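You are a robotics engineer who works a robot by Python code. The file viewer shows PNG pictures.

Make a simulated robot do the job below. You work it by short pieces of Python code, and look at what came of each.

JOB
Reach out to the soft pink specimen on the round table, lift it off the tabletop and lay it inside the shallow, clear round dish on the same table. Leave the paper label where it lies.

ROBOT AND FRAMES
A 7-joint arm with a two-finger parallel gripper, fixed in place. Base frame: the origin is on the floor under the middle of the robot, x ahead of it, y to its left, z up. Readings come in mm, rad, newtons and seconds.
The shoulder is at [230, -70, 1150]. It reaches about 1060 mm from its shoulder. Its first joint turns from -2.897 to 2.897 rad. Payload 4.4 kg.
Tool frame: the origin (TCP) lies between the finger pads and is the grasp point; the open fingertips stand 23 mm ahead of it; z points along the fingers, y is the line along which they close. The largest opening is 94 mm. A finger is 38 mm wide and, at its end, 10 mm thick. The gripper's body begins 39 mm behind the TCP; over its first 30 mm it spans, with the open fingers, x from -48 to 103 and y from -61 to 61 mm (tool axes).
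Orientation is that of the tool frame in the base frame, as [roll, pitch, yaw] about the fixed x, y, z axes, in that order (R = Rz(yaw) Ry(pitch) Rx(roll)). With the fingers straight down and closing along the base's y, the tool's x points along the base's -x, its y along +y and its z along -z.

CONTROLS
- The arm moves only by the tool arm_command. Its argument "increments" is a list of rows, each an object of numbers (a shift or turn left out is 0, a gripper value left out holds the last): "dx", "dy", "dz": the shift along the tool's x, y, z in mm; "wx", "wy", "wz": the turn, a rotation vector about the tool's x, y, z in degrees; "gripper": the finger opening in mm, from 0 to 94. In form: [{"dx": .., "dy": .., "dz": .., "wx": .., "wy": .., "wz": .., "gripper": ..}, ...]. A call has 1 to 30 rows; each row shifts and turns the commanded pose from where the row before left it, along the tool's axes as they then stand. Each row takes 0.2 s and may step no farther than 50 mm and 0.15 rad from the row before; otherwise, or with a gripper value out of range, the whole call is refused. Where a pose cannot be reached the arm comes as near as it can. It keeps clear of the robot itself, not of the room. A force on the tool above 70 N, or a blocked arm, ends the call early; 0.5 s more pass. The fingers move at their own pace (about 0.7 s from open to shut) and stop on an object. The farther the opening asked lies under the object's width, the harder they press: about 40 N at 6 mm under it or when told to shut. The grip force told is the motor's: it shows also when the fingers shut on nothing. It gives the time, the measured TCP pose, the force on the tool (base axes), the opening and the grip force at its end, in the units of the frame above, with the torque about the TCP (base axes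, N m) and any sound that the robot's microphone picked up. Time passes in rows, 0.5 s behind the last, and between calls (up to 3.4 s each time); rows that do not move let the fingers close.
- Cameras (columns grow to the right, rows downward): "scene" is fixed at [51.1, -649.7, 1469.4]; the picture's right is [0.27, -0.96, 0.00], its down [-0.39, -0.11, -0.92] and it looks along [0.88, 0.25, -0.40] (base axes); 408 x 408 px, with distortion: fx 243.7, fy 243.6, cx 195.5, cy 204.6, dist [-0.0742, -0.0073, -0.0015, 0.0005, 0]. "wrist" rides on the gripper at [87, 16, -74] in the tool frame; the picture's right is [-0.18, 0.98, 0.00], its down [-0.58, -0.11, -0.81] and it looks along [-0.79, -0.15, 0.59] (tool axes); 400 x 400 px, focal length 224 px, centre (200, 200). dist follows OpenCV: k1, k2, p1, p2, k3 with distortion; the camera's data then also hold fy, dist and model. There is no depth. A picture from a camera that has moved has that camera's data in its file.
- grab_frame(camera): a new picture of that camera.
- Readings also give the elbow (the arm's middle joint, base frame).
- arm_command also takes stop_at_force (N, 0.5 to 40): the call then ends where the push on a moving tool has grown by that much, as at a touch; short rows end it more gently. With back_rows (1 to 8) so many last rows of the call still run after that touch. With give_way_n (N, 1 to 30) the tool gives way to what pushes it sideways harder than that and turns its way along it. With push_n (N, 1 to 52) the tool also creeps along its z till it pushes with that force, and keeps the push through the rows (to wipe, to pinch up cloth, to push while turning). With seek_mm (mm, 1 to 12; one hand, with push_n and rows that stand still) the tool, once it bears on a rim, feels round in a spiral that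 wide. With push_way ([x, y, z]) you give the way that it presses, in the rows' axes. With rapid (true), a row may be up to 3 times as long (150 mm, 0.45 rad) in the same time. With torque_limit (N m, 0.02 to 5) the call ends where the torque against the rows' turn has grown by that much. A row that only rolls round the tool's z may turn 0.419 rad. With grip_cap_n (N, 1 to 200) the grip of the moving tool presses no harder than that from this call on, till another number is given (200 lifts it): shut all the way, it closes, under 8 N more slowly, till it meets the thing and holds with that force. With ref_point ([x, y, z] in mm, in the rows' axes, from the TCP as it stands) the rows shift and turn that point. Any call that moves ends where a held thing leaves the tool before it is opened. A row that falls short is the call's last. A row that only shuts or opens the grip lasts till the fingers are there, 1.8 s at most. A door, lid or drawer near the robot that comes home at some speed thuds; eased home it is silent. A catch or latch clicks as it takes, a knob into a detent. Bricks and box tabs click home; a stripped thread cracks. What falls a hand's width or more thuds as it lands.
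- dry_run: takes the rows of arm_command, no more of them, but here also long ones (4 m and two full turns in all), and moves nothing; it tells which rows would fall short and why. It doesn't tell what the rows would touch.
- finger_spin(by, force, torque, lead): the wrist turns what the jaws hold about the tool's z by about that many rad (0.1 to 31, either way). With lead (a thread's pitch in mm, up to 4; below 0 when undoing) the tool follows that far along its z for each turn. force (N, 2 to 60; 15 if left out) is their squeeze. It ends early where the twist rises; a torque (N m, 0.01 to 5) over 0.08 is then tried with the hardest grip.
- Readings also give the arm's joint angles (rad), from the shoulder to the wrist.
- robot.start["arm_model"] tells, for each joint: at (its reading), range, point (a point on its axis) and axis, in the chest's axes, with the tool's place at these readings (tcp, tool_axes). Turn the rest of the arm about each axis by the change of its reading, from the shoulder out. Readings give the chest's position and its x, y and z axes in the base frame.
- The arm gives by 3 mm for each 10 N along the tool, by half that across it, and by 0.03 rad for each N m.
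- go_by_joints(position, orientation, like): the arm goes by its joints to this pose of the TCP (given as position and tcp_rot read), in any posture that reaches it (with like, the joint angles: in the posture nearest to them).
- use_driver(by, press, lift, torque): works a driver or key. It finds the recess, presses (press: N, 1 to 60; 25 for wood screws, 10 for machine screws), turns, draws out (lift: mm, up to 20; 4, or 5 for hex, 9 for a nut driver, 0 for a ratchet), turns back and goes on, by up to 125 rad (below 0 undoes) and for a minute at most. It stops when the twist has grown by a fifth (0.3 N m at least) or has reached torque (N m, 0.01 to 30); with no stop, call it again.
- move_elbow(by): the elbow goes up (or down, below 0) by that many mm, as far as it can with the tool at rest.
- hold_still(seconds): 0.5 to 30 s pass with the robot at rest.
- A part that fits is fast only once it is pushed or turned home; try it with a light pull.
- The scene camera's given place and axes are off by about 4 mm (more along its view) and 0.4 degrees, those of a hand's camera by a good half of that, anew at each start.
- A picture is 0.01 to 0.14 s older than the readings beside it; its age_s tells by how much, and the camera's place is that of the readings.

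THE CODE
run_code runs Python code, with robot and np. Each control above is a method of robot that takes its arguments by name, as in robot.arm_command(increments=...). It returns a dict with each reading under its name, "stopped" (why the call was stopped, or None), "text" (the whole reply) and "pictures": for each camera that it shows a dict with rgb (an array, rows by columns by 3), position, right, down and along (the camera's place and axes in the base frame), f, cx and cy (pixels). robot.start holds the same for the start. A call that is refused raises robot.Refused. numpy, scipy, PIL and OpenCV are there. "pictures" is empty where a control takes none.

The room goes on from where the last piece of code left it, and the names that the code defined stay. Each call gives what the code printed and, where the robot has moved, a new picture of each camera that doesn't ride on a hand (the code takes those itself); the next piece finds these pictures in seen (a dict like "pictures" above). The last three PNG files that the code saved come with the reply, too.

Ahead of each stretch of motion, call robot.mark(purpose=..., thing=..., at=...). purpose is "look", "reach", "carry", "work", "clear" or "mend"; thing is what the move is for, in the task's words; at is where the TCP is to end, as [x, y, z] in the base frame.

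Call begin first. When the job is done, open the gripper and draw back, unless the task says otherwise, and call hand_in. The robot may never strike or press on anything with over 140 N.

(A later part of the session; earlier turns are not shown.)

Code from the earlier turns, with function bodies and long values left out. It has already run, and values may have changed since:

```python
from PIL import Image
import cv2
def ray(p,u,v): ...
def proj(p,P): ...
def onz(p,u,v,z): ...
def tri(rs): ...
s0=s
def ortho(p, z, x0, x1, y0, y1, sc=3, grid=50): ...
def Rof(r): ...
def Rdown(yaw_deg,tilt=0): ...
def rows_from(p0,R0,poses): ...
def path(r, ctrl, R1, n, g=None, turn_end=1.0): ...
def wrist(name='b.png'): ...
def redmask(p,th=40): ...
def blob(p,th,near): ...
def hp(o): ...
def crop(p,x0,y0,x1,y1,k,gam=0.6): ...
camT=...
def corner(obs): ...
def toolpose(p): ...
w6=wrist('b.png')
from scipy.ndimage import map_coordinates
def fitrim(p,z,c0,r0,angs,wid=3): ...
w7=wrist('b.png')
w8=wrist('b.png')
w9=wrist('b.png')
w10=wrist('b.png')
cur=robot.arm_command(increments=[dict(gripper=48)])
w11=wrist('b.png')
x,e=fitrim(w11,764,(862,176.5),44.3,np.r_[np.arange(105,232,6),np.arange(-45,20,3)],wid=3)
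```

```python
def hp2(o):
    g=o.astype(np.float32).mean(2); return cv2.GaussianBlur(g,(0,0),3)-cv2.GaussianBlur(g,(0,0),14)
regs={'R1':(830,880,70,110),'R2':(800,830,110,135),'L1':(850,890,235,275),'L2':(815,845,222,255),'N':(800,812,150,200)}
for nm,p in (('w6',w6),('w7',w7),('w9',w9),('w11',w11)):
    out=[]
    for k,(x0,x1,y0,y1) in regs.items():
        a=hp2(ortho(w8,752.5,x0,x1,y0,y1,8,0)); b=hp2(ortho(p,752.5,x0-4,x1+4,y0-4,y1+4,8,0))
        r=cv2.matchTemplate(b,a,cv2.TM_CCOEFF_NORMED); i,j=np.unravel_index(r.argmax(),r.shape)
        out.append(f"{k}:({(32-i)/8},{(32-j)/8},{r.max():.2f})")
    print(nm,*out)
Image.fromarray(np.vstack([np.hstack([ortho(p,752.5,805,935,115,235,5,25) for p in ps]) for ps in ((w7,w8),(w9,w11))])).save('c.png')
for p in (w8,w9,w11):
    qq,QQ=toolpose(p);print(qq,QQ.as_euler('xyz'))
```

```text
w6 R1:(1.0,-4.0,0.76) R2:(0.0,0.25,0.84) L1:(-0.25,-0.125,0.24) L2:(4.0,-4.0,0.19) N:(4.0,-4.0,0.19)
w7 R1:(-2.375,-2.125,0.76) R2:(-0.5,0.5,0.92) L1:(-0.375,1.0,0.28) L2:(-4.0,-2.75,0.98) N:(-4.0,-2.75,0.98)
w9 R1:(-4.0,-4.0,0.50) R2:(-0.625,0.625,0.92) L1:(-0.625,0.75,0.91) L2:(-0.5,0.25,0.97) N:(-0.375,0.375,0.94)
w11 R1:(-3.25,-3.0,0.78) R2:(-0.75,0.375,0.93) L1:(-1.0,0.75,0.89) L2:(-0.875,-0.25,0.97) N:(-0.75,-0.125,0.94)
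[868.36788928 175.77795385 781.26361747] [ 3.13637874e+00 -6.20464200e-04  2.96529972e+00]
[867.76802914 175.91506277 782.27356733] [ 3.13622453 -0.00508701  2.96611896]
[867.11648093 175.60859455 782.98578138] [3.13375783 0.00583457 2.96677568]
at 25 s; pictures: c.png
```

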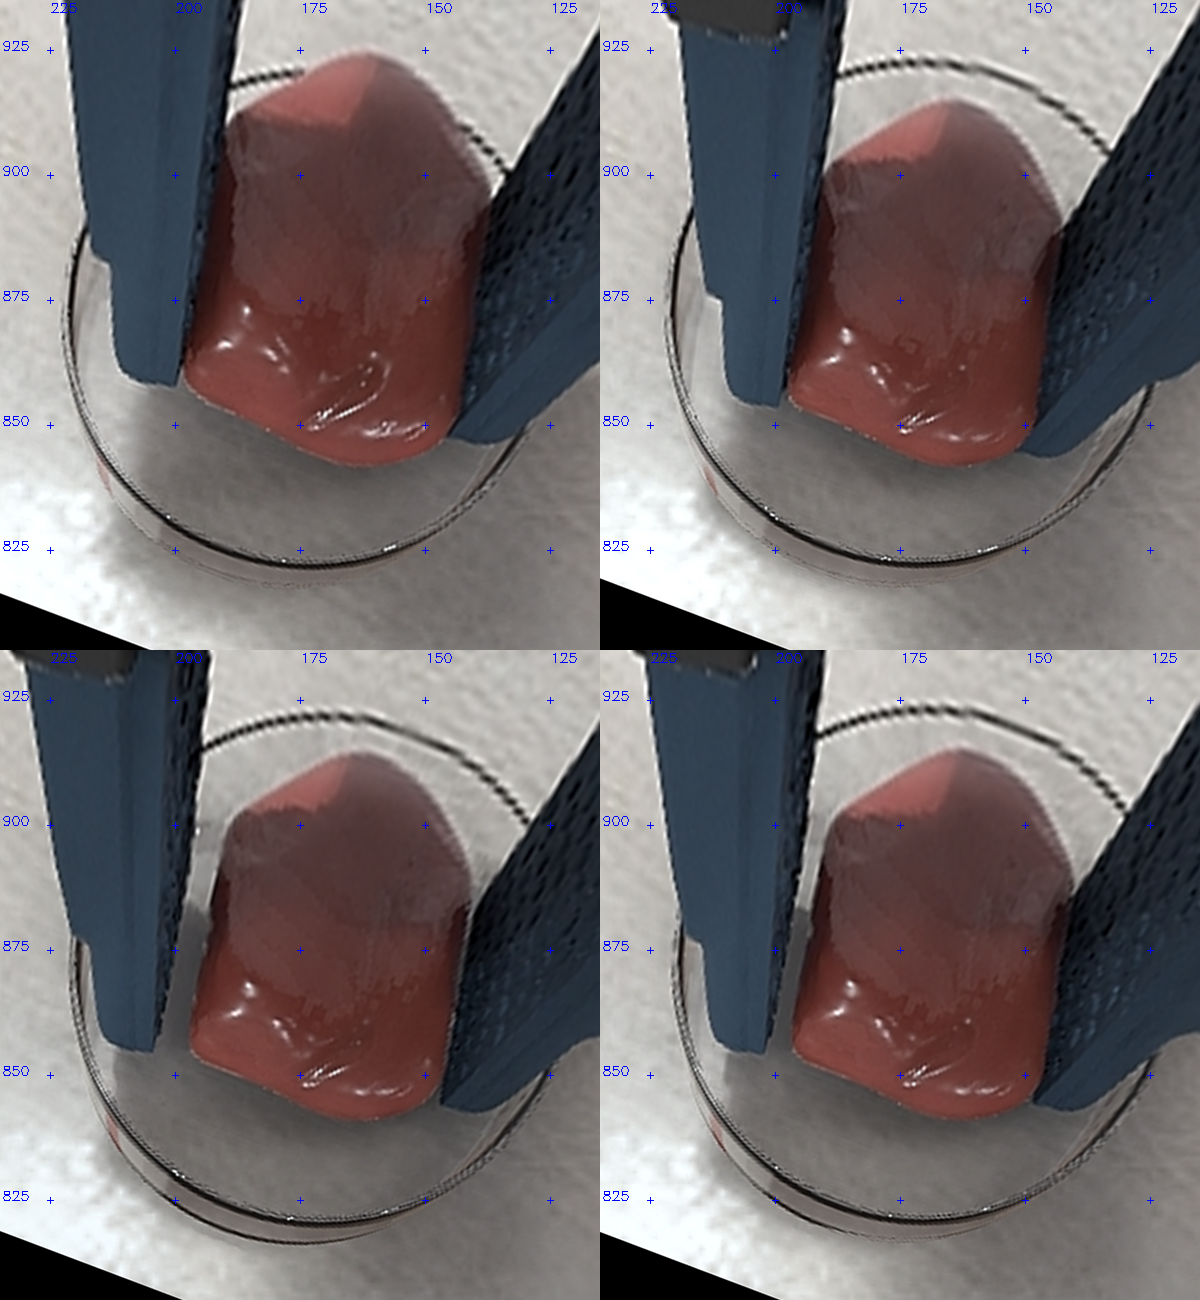

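```python
robot.mark(purpose='clear',thing='soft pink specimen',at=[867,176,788])
cur=robot.arm_command(increments=[dict(dz=-1.5,dy=-0.4),dict(dz=-2,dy=-0.3),dict(dz=-2)])
print(cur['text'])
w12=wrist('b.png')
x,e=fitrim(w12,764,(862,176.5),44.3,np.r_[np.arange(105,232,6),np.arange(-45,20,3)],wid=4);print(x,e,toolpose(w12)[0])
Image.fromarray(np.hstack([ortho(p,752.5,805,935,115,235,5,25) for p in (w11,w12)])).save('c.png')
```

```text
time: 25.7
position: [865.4, 178.9, 787.5]
tcp_rot: [3.134, 0.004, 2.967]
force: [0.4, 0.1, 0.3]
ft_torque: [0.01, 0.02, -0.04]
gripper_width: 48.4
finger_force: 0.1
joint angles: [-0.419, 1.143, -0.072, 1.485, 0.138, 0.51, 0.443]
elbow: [633.6, 108.1, 1305.3]
joints allow a turn about the tool's z of: [3.142, -4.363]
chest position: [231.4, 0.2, 1149.7]
chest axes: [[1.0, 0.0, -0.0016], [0.0, 1.0, -0.0003], [0.0016, 0.0003, 1.0]]
[860.50809782 177.11895295  41.86624415] 0.5507180635499964 [868.09802557 178.00528553 787.96450621]
at 26 s; pictures: scene, b.png, c.png
```

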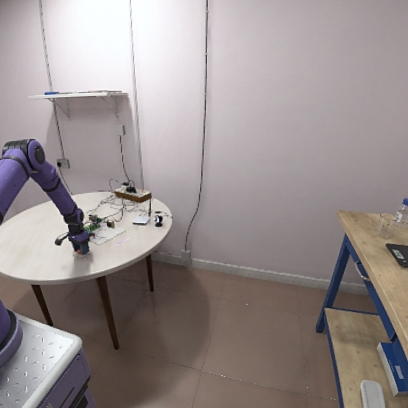

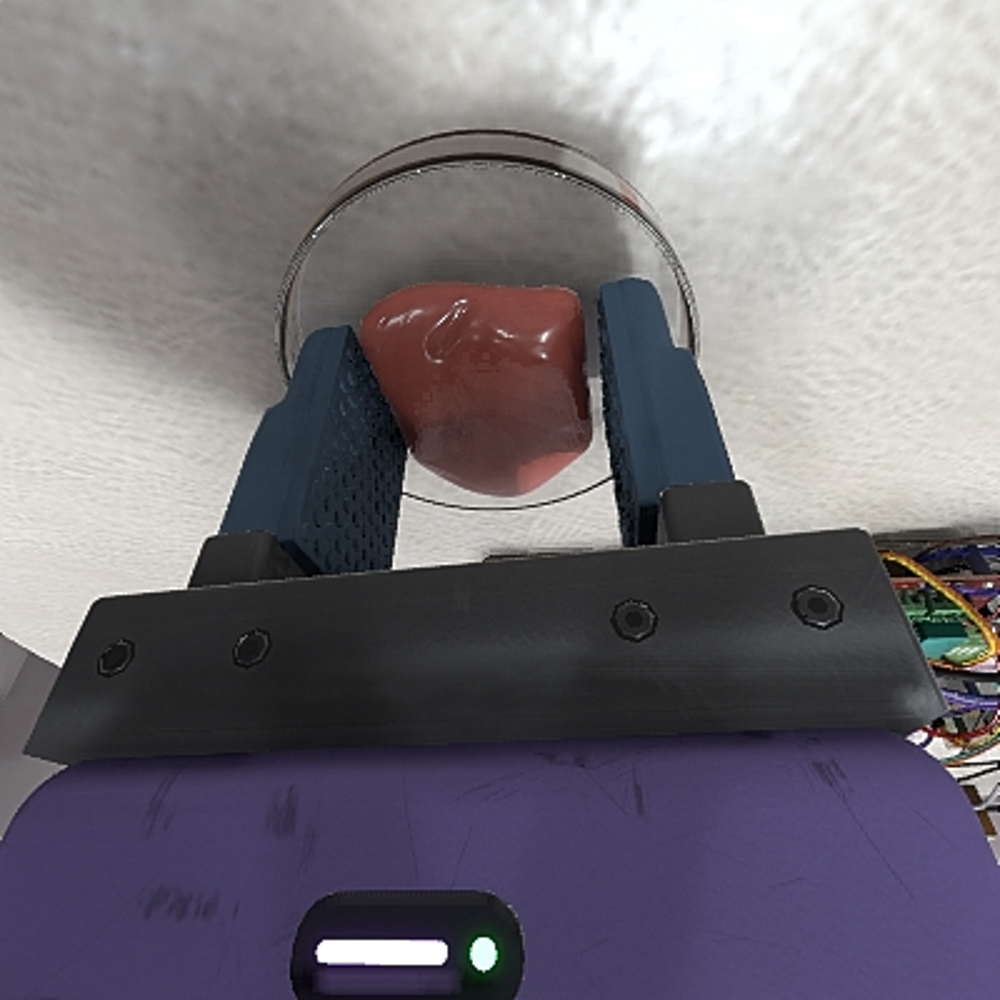

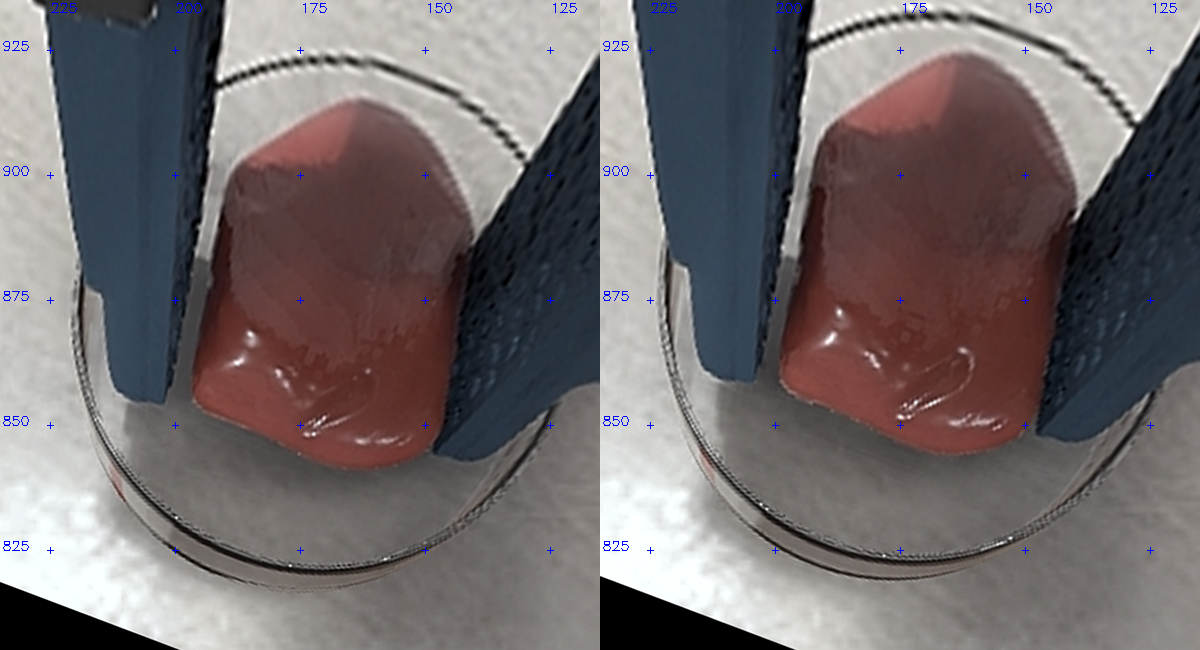

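```python
def rimpix(p,z,c0,r0,angs,wid=3):
    g=cv2.GaussianBlur(p['rgb'].astype(float).mean(2),(0,0),0.6);pts=[]
    for a in np.radians(angs):
        rr=np.linspace(r0-wid,r0+wid,61);P=np.stack([c0[0]+rr*np.cos(a),c0[1]+rr*np.sin(a),np.full(61,z)],1)
        uv=proj(p,P); val=map_coordinates(g,[uv[:,1]-.5,uv[:,0]-.5],order=1); pts.append(uv[val.argmin()])
    return np.array(pts)
tiles=[]
for p in (w8,w9,w12):
    pt=dict(camT,rgb=(255*(p['rgb']/255.)**0.7).astype(np.uint8))
    tiles.append(pt)
for zt,name in ((14,'a.png'),(17,'b.png')):
    ims=[]
    for pt,wd in zip(tiles[:2],(42.6,52)):
        o=ortho(pt,zt,-45,60,-52,50,7,10)
        for s_ in (1,-1):
            ya,yb=-1.5+s_*wd/2,-1.5+s_*(wd/2+10)
            cv2.rectangle(o,(int((50-ya)*7),int((60-24)*7)),(int((50-yb)*7),int((60+14)*7)),(255,255,0),1)
        ims.append(o)
    Image.fromarray(np.hstack(ims)).save(name)
Image.fromarray(np.vstack([crop(w11,100,45,290,210,5,0.7)[:, :],]).astype(np.uint8)).save('t.png')
Image.fromarray(np.hstack([crop(w11,100,45,290,210,4,0.7),crop(w12,100,45,290,210,4,0.7)])).save('t.png')
```

```text
at 26 s; pictures: a.png, b.png, t.png
```

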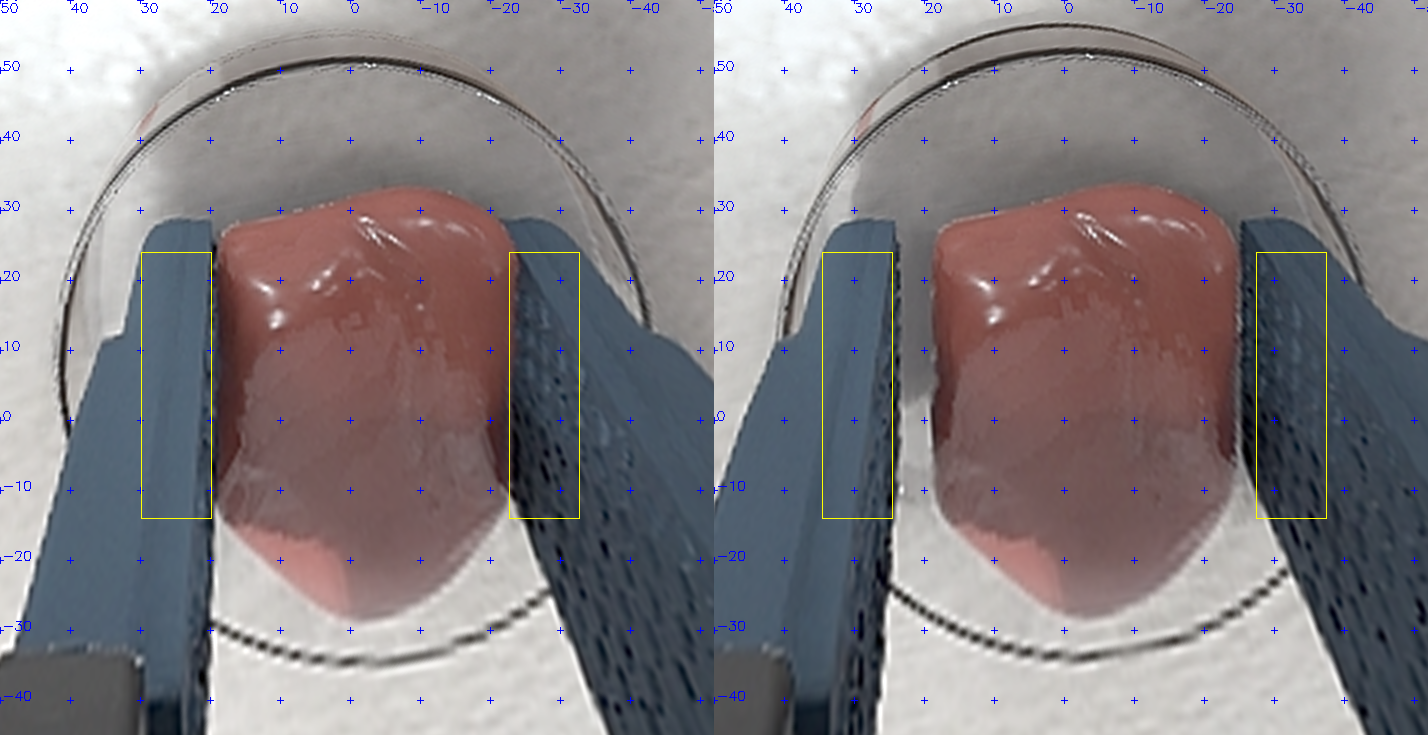

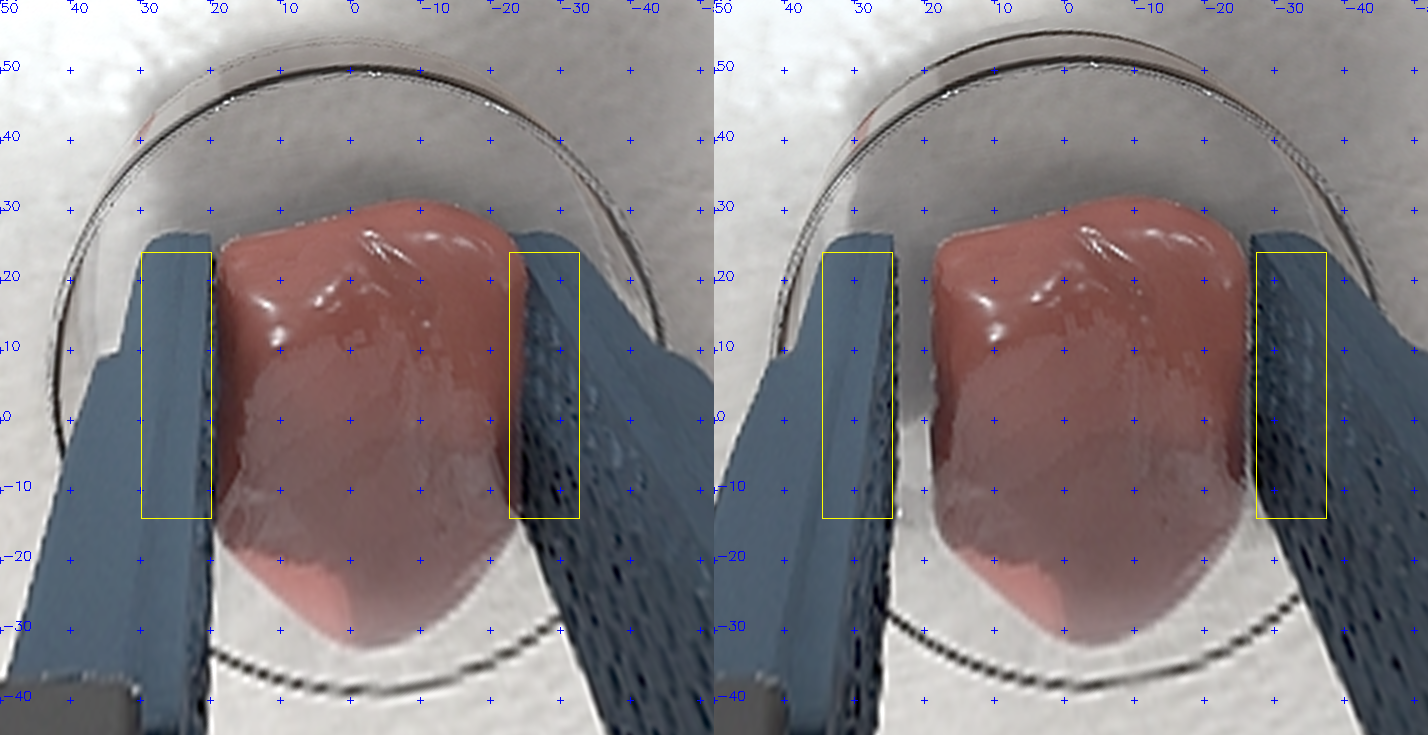

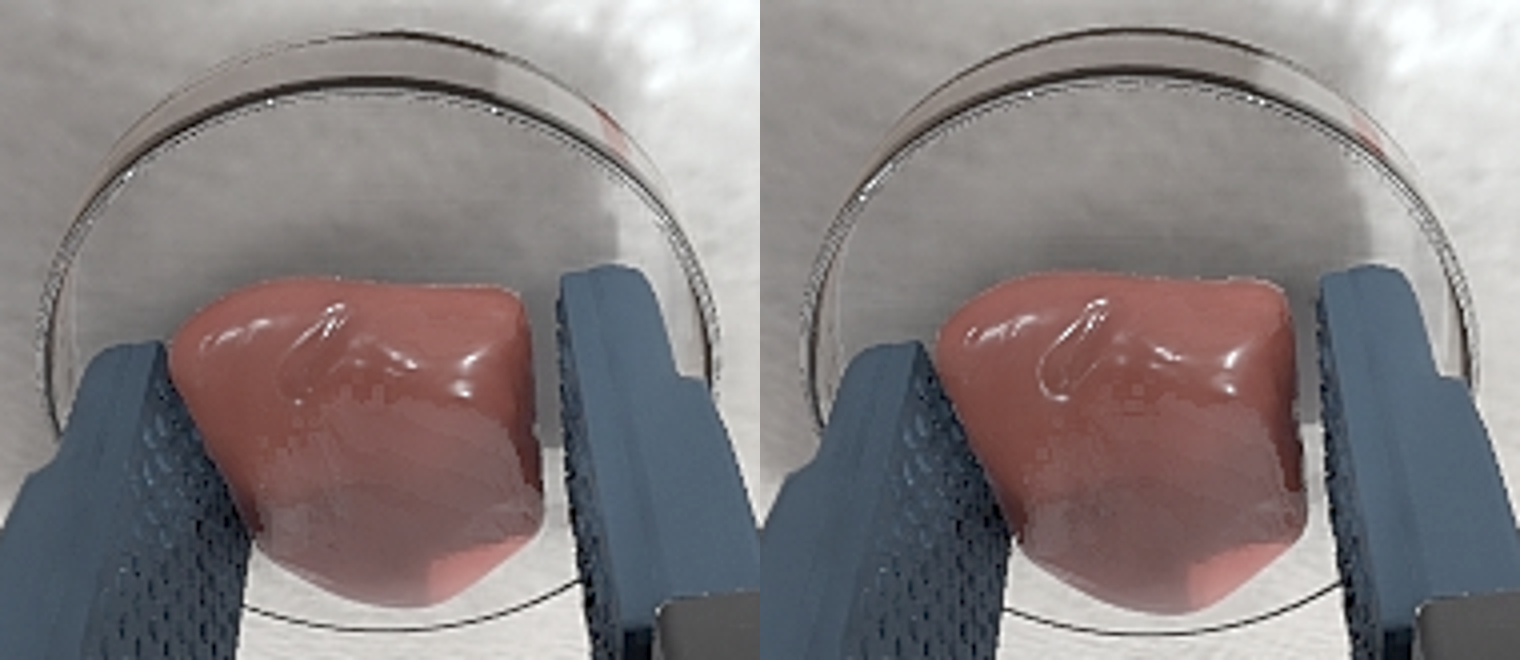

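```python
robot.mark(purpose='mend',thing='clear round dish',at=[866,177,781])
cur=robot.arm_command(increments=[dict(dz=3),dict(dz=2.5),dict(dz=1.3),dict(gripper=45),dict()],stop_at_force=5)
print(cur['text'])
w13=wrist('b.png'); print(toolpose(w13)[0])
def tv(p,wd,zt=14):
    o=ortho(dict(camT,rgb=(255*(p['rgb']/255.)**0.7).astype(np.uint8)),zt,-45,60,-52,50,7,10)
    for s_ in (1,-1):
        ya,yb=-1.5+s_*wd/2,-1.5+s_*(wd/2+10)
        cv2.rectangle(o,(int((50-ya)*7),int((60-24)*7)),(int((50-yb)*7),int((60+14)*7)),(255,255,0),1)
    return o
Image.fromarray(np.hstack([tv(w8,42.6),tv(w13,cur['gripper_width'])])).save('c.png')
```

```text
time: 27.1
position: [866.8, 177.5, 779.5]
tcp_rot: [3.135, 0.003, 2.966]
force: [0.0, 0.7, 0.6]
mean force: [0.32, 0.05, -0.35]
ft_torque: [0.02, 0.0, -0.01]
gripper_width: 45.6
finger_force: 0.2
joint angles: [-0.415, 1.157, -0.07, 1.478, 0.14, 0.504, 0.442]
elbow: [637.8, 105.3, 1299.7]
joints allow a turn about the tool's z of: [3.142, -4.363]
chest position: [231.4, 0.2, 1149.7]
chest axes: [[1.0, 0.0, -0.0016], [0.0, 1.0, -0.0002], [0.0016, 0.0002, 1.0]]
[868.72912595 175.65139172 781.78497668]
at 27 s; pictures: scene, b.png, c.png
```

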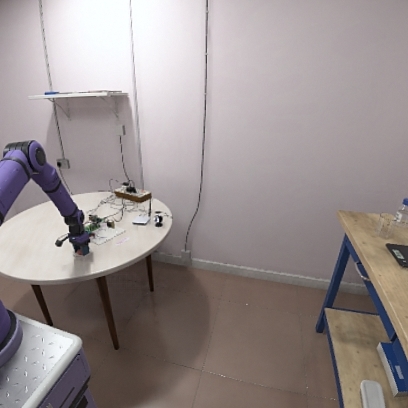

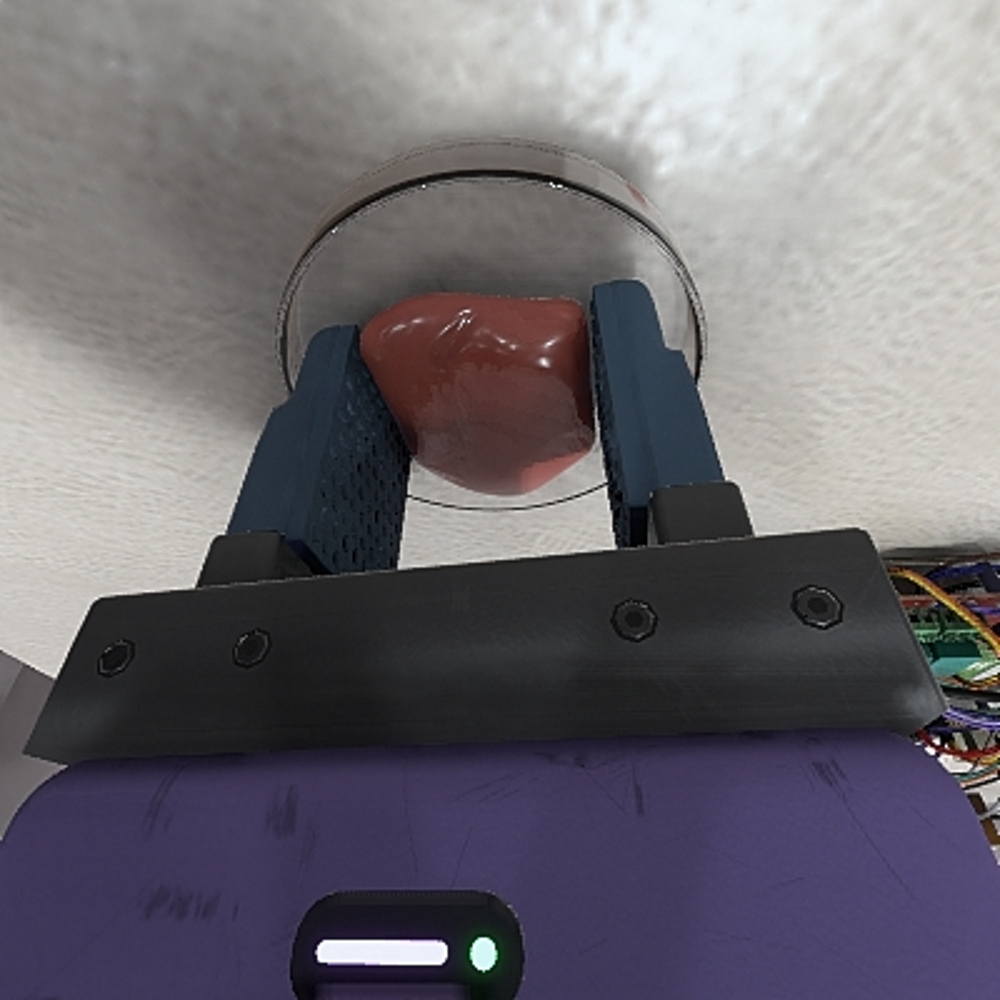

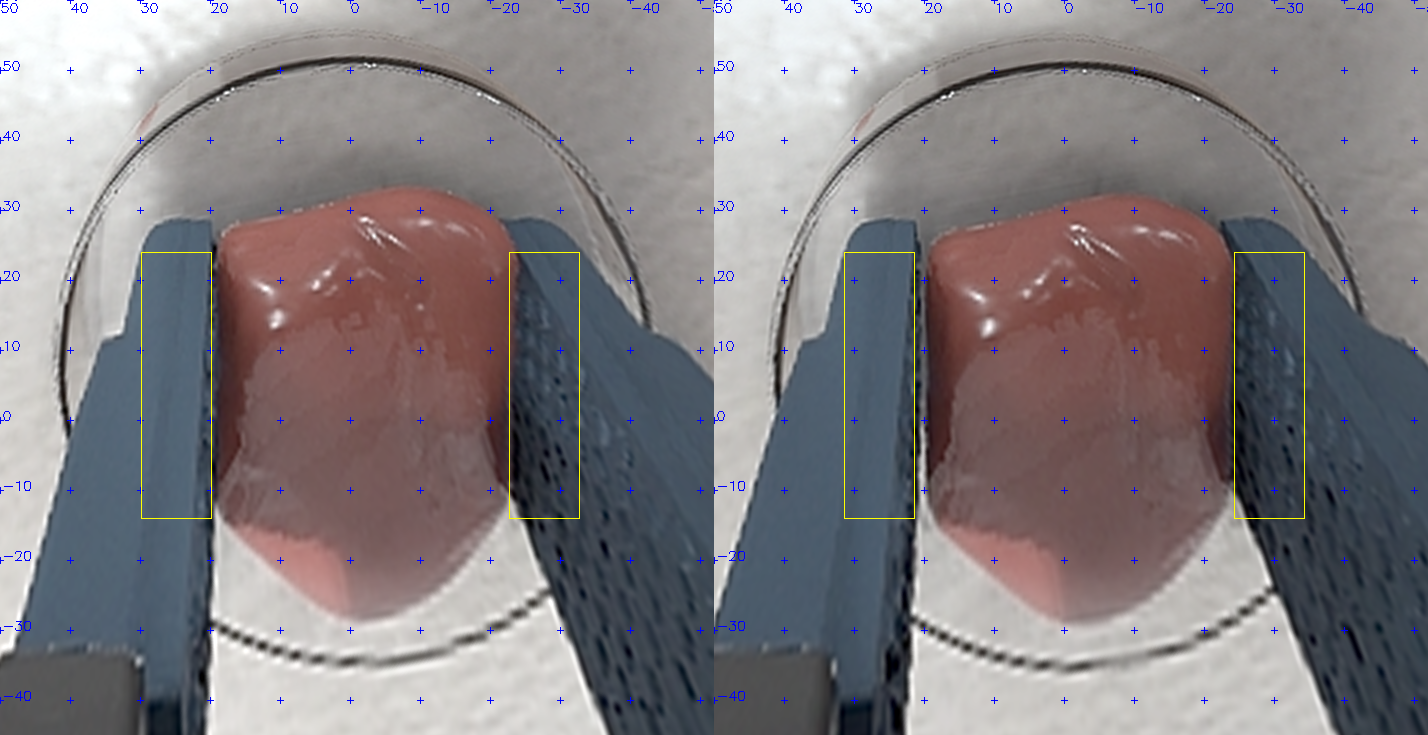

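```python
robot.mark(purpose='clear',thing='soft pink specimen',at=[864,177,787])
cur=robot.arm_command(increments=[dict(dx=1.7,dz=-0.2),dict(dx=1.5,dz=-0.8),dict(dx=0.3,dz=-2),dict(dz=-2.5)])
print(cur['text'])
w14=wrist('b.png'); print(toolpose(w14)[0])
Image.fromarray(np.hstack([ortho(p,752.5,805,935,115,235,5,25) for p in (w13,w14)])).save('c.png')
```

```text
time: 28.2
position: [863.5, 178.4, 786.0]
tcp_rot: [3.135, 0.003, 2.966]
force: [-0.5, -0.3, -0.3]
ft_torque: [0.0, -0.01, 0.0]
gripper_width: 45.6
finger_force: 0.0
joint angles: [-0.419, 1.143, -0.07, 1.496, 0.14, 0.503, 0.443]
elbow: [636.7, 106.5, 1309.4]
joints allow a turn about the tool's z of: [3.142, -4.363]
chest position: [231.4, 0.2, 1149.7]
chest axes: [[1.0, 0.0, -0.0016], [0.0, 1.0, -0.0002], [0.0016, 0.0002, 1.0]]
[863.89426889 177.00044434 787.10812175]
at 28 s; pictures: scene, b.png, c.png
```

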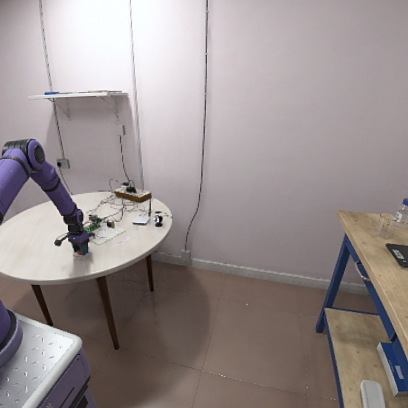

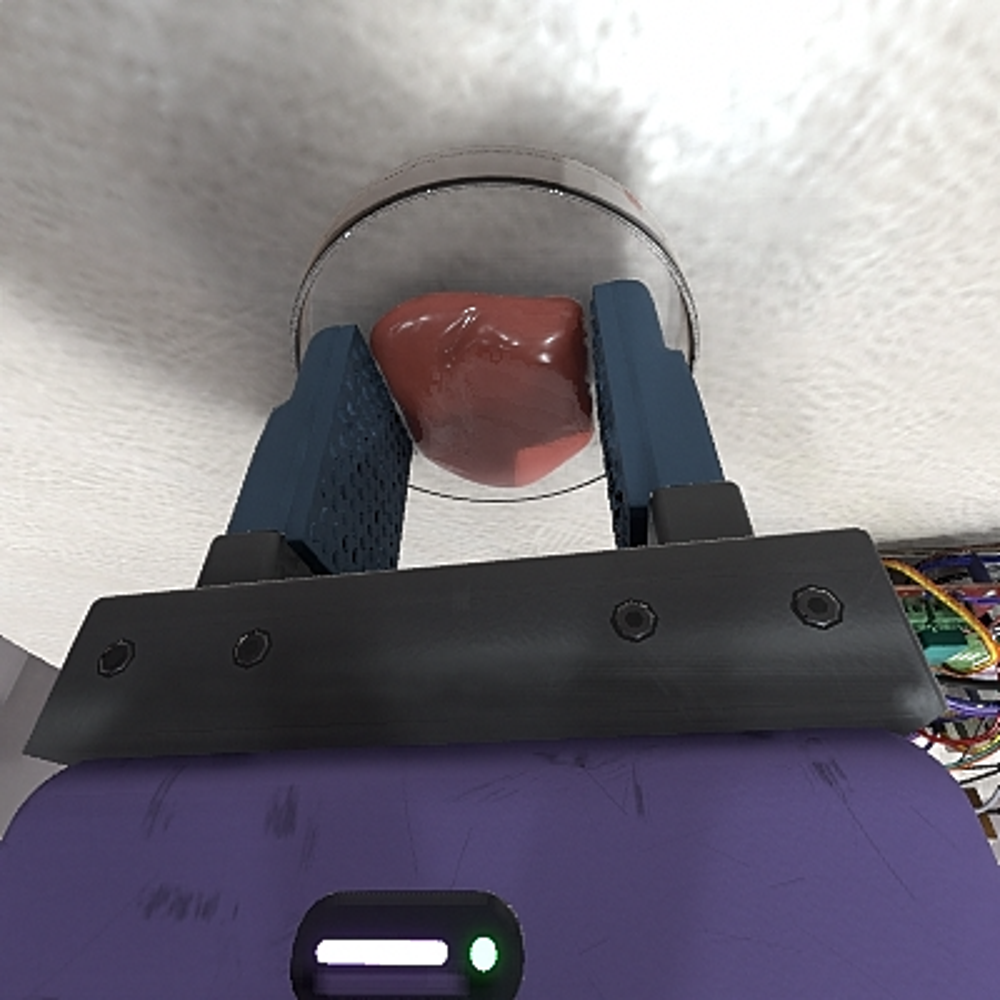

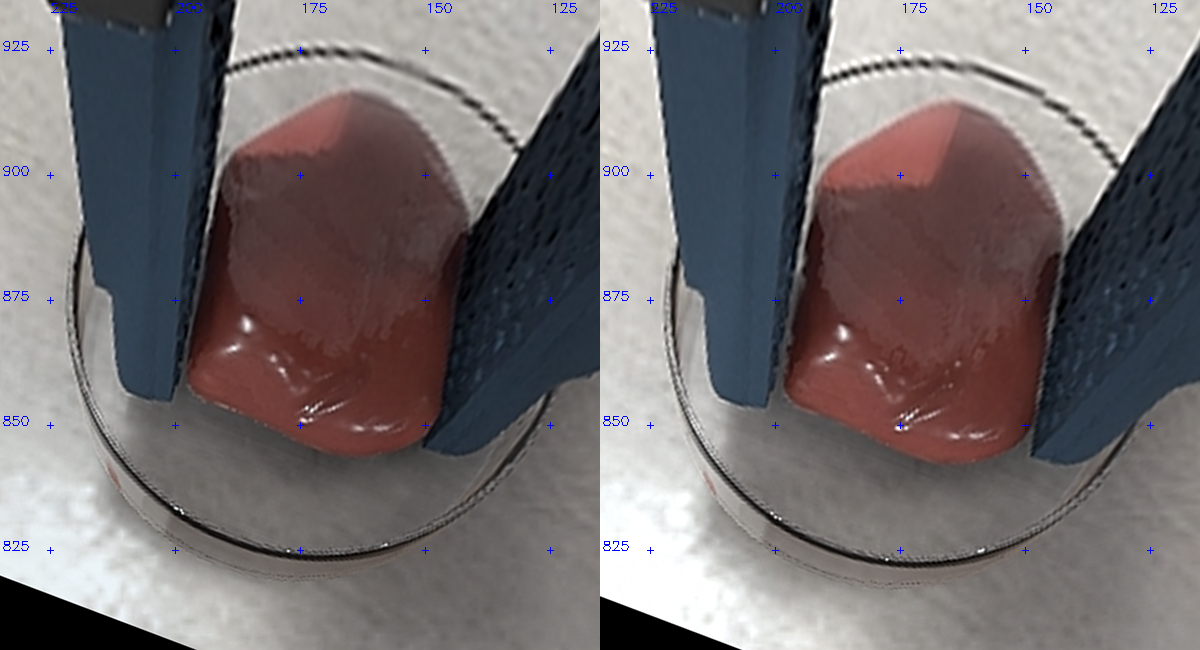

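```python
robot.mark(purpose='clear',thing='soft pink specimen',at=[840,182,902])
cur=robot.arm_command(increments=[dict(dz=-3),dict(dz=-7),dict(dz=-13),dict(dz=-20,dx=2),dict(dz=-24,dx=6,gripper=94),dict(dz=-24,dx=8),dict(dz=-17,dx=6),dict(dz=-7,dx=3)])
print(cur['text'])
w15=wrist('b.png'); print(toolpose(w15)[0])
Image.fromarray(ortho(w15,757,795,935,105,245,6,25)).save('c.png')
sf=robot.grab_frame(camera='scene')['pictures']['scene']
Image.fromarray(np.vstack([crop(s0,55,215,155,270,10,1.5),crop(sf,55,215,155,270,10,1.5)])).save('a.png')
```

```text
time: 30.3
position: [837.5, 180.6, 903.9]
tcp_rot: [3.135, 0.005, 2.966]
force: [0.4, 0.2, -0.6]
ft_torque: [0.02, 0.0, 0.04]
gripper_width: 93.8
finger_force: 0.0
joint angles: [-0.452, 0.909, -0.087, 1.653, 0.133, 0.578, 0.464]
elbow: [584.4, 98.1, 1402.7]
joints allow a turn about the tool's z of: [3.142, -4.363]
chest position: [231.4, 0.2, 1149.8]
chest axes: [[1.0, 0.0, -0.0015], [0.0, 1.0, -0.0002], [0.0015, 0.0002, 1.0]]
[838.38771533 181.01798975 903.0647031 ]
at 30 s; pictures: scene, b.png, c.png, a.png
```

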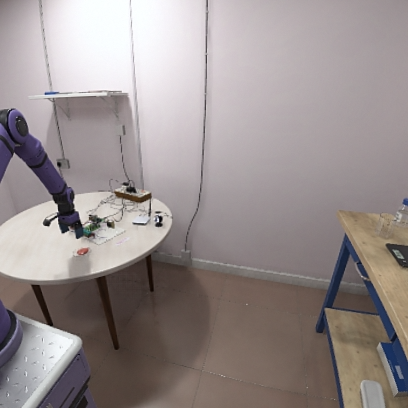

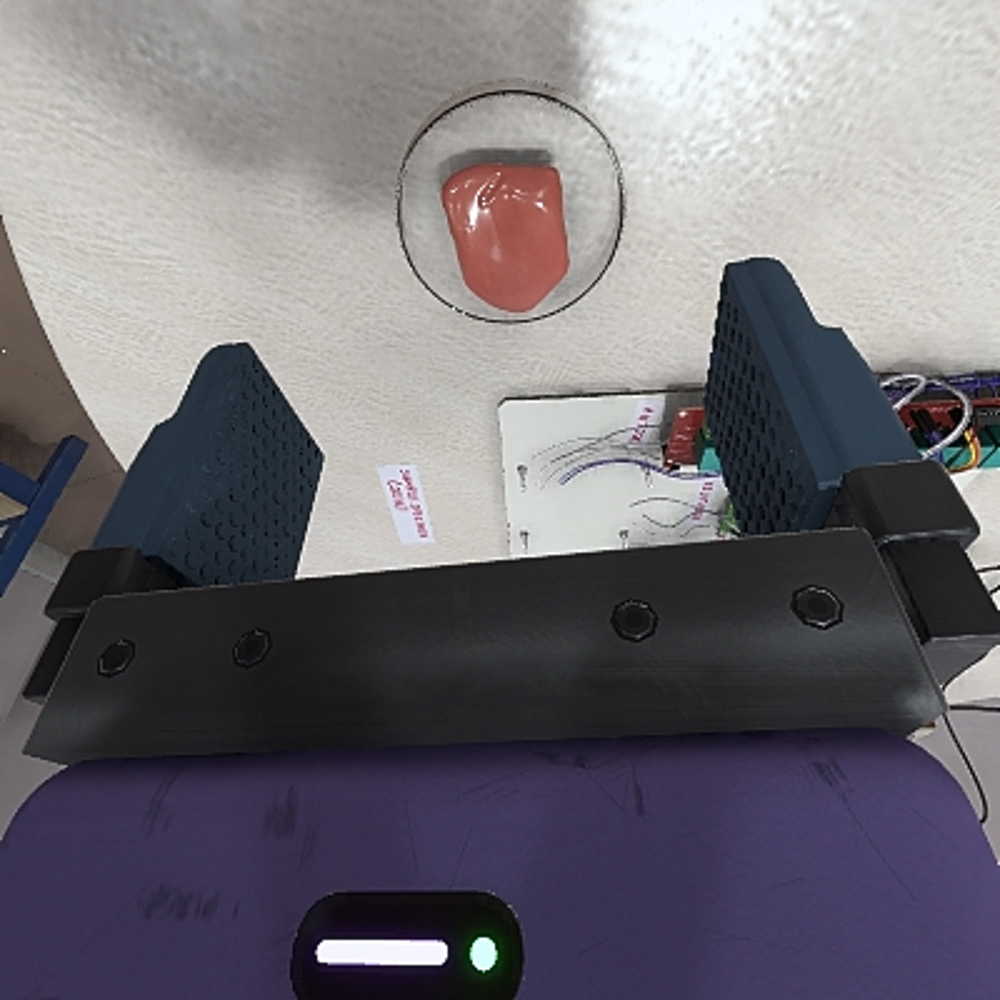

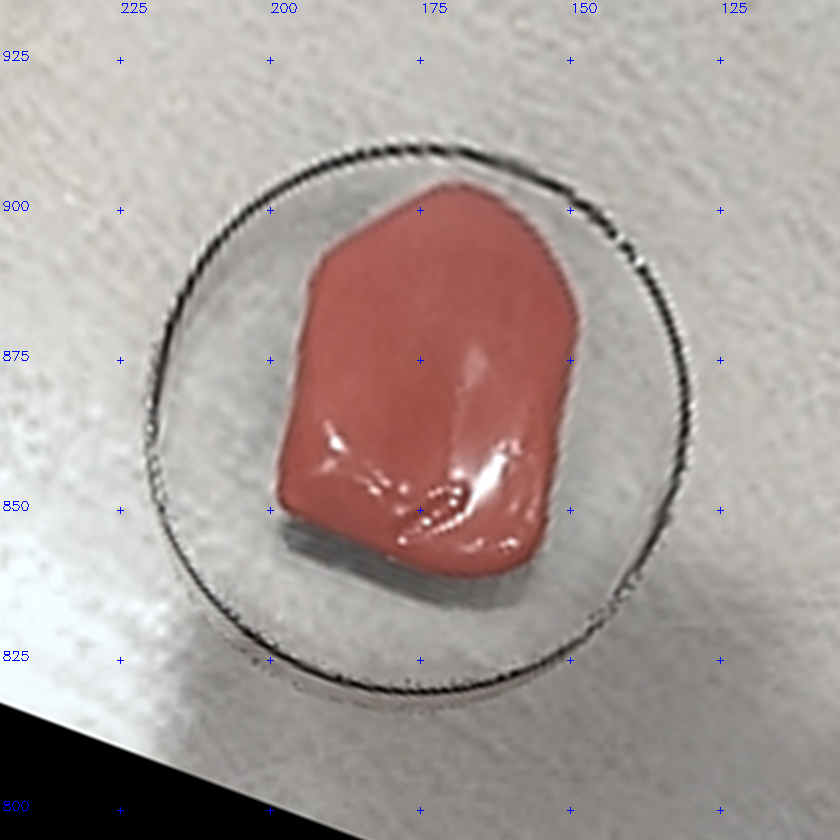

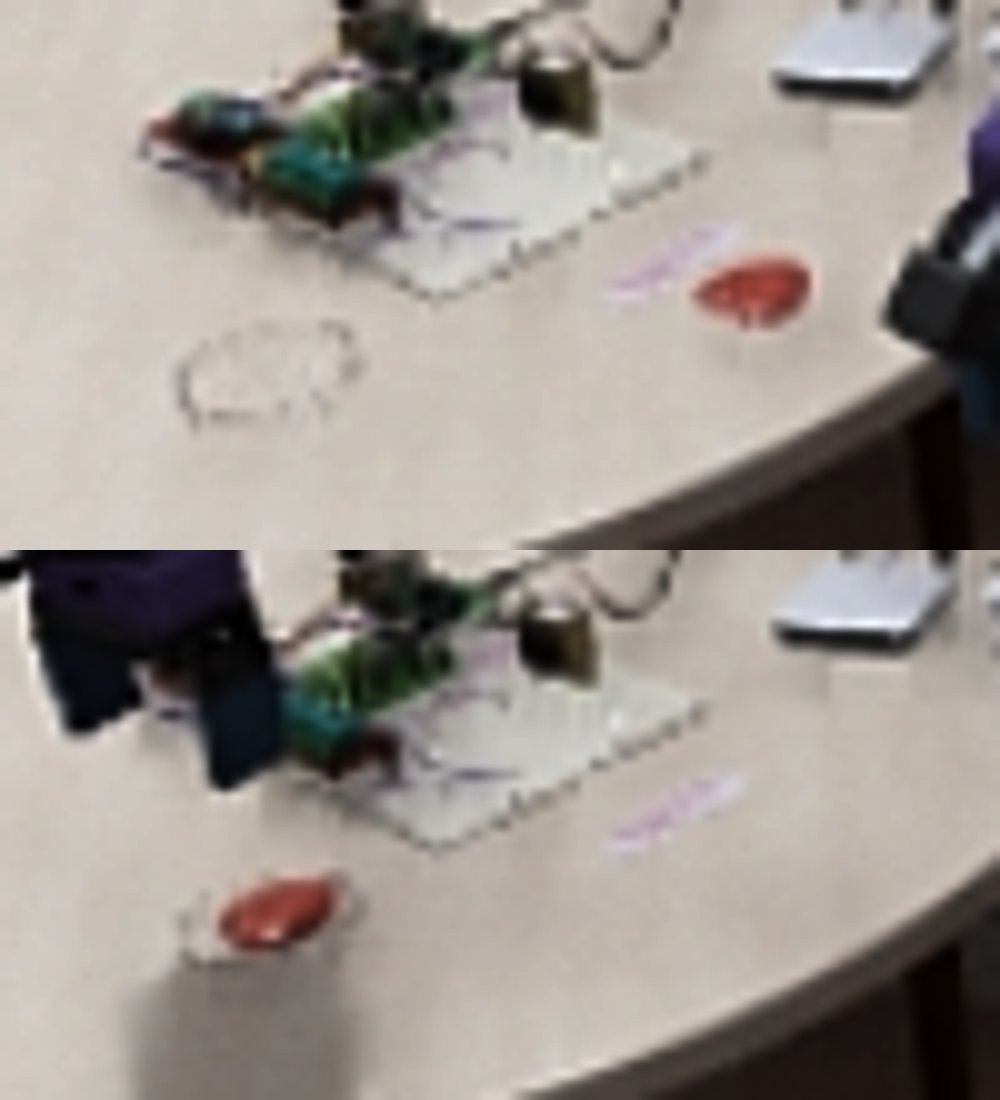

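Request:
hand_in()

```text
Handed in.
```

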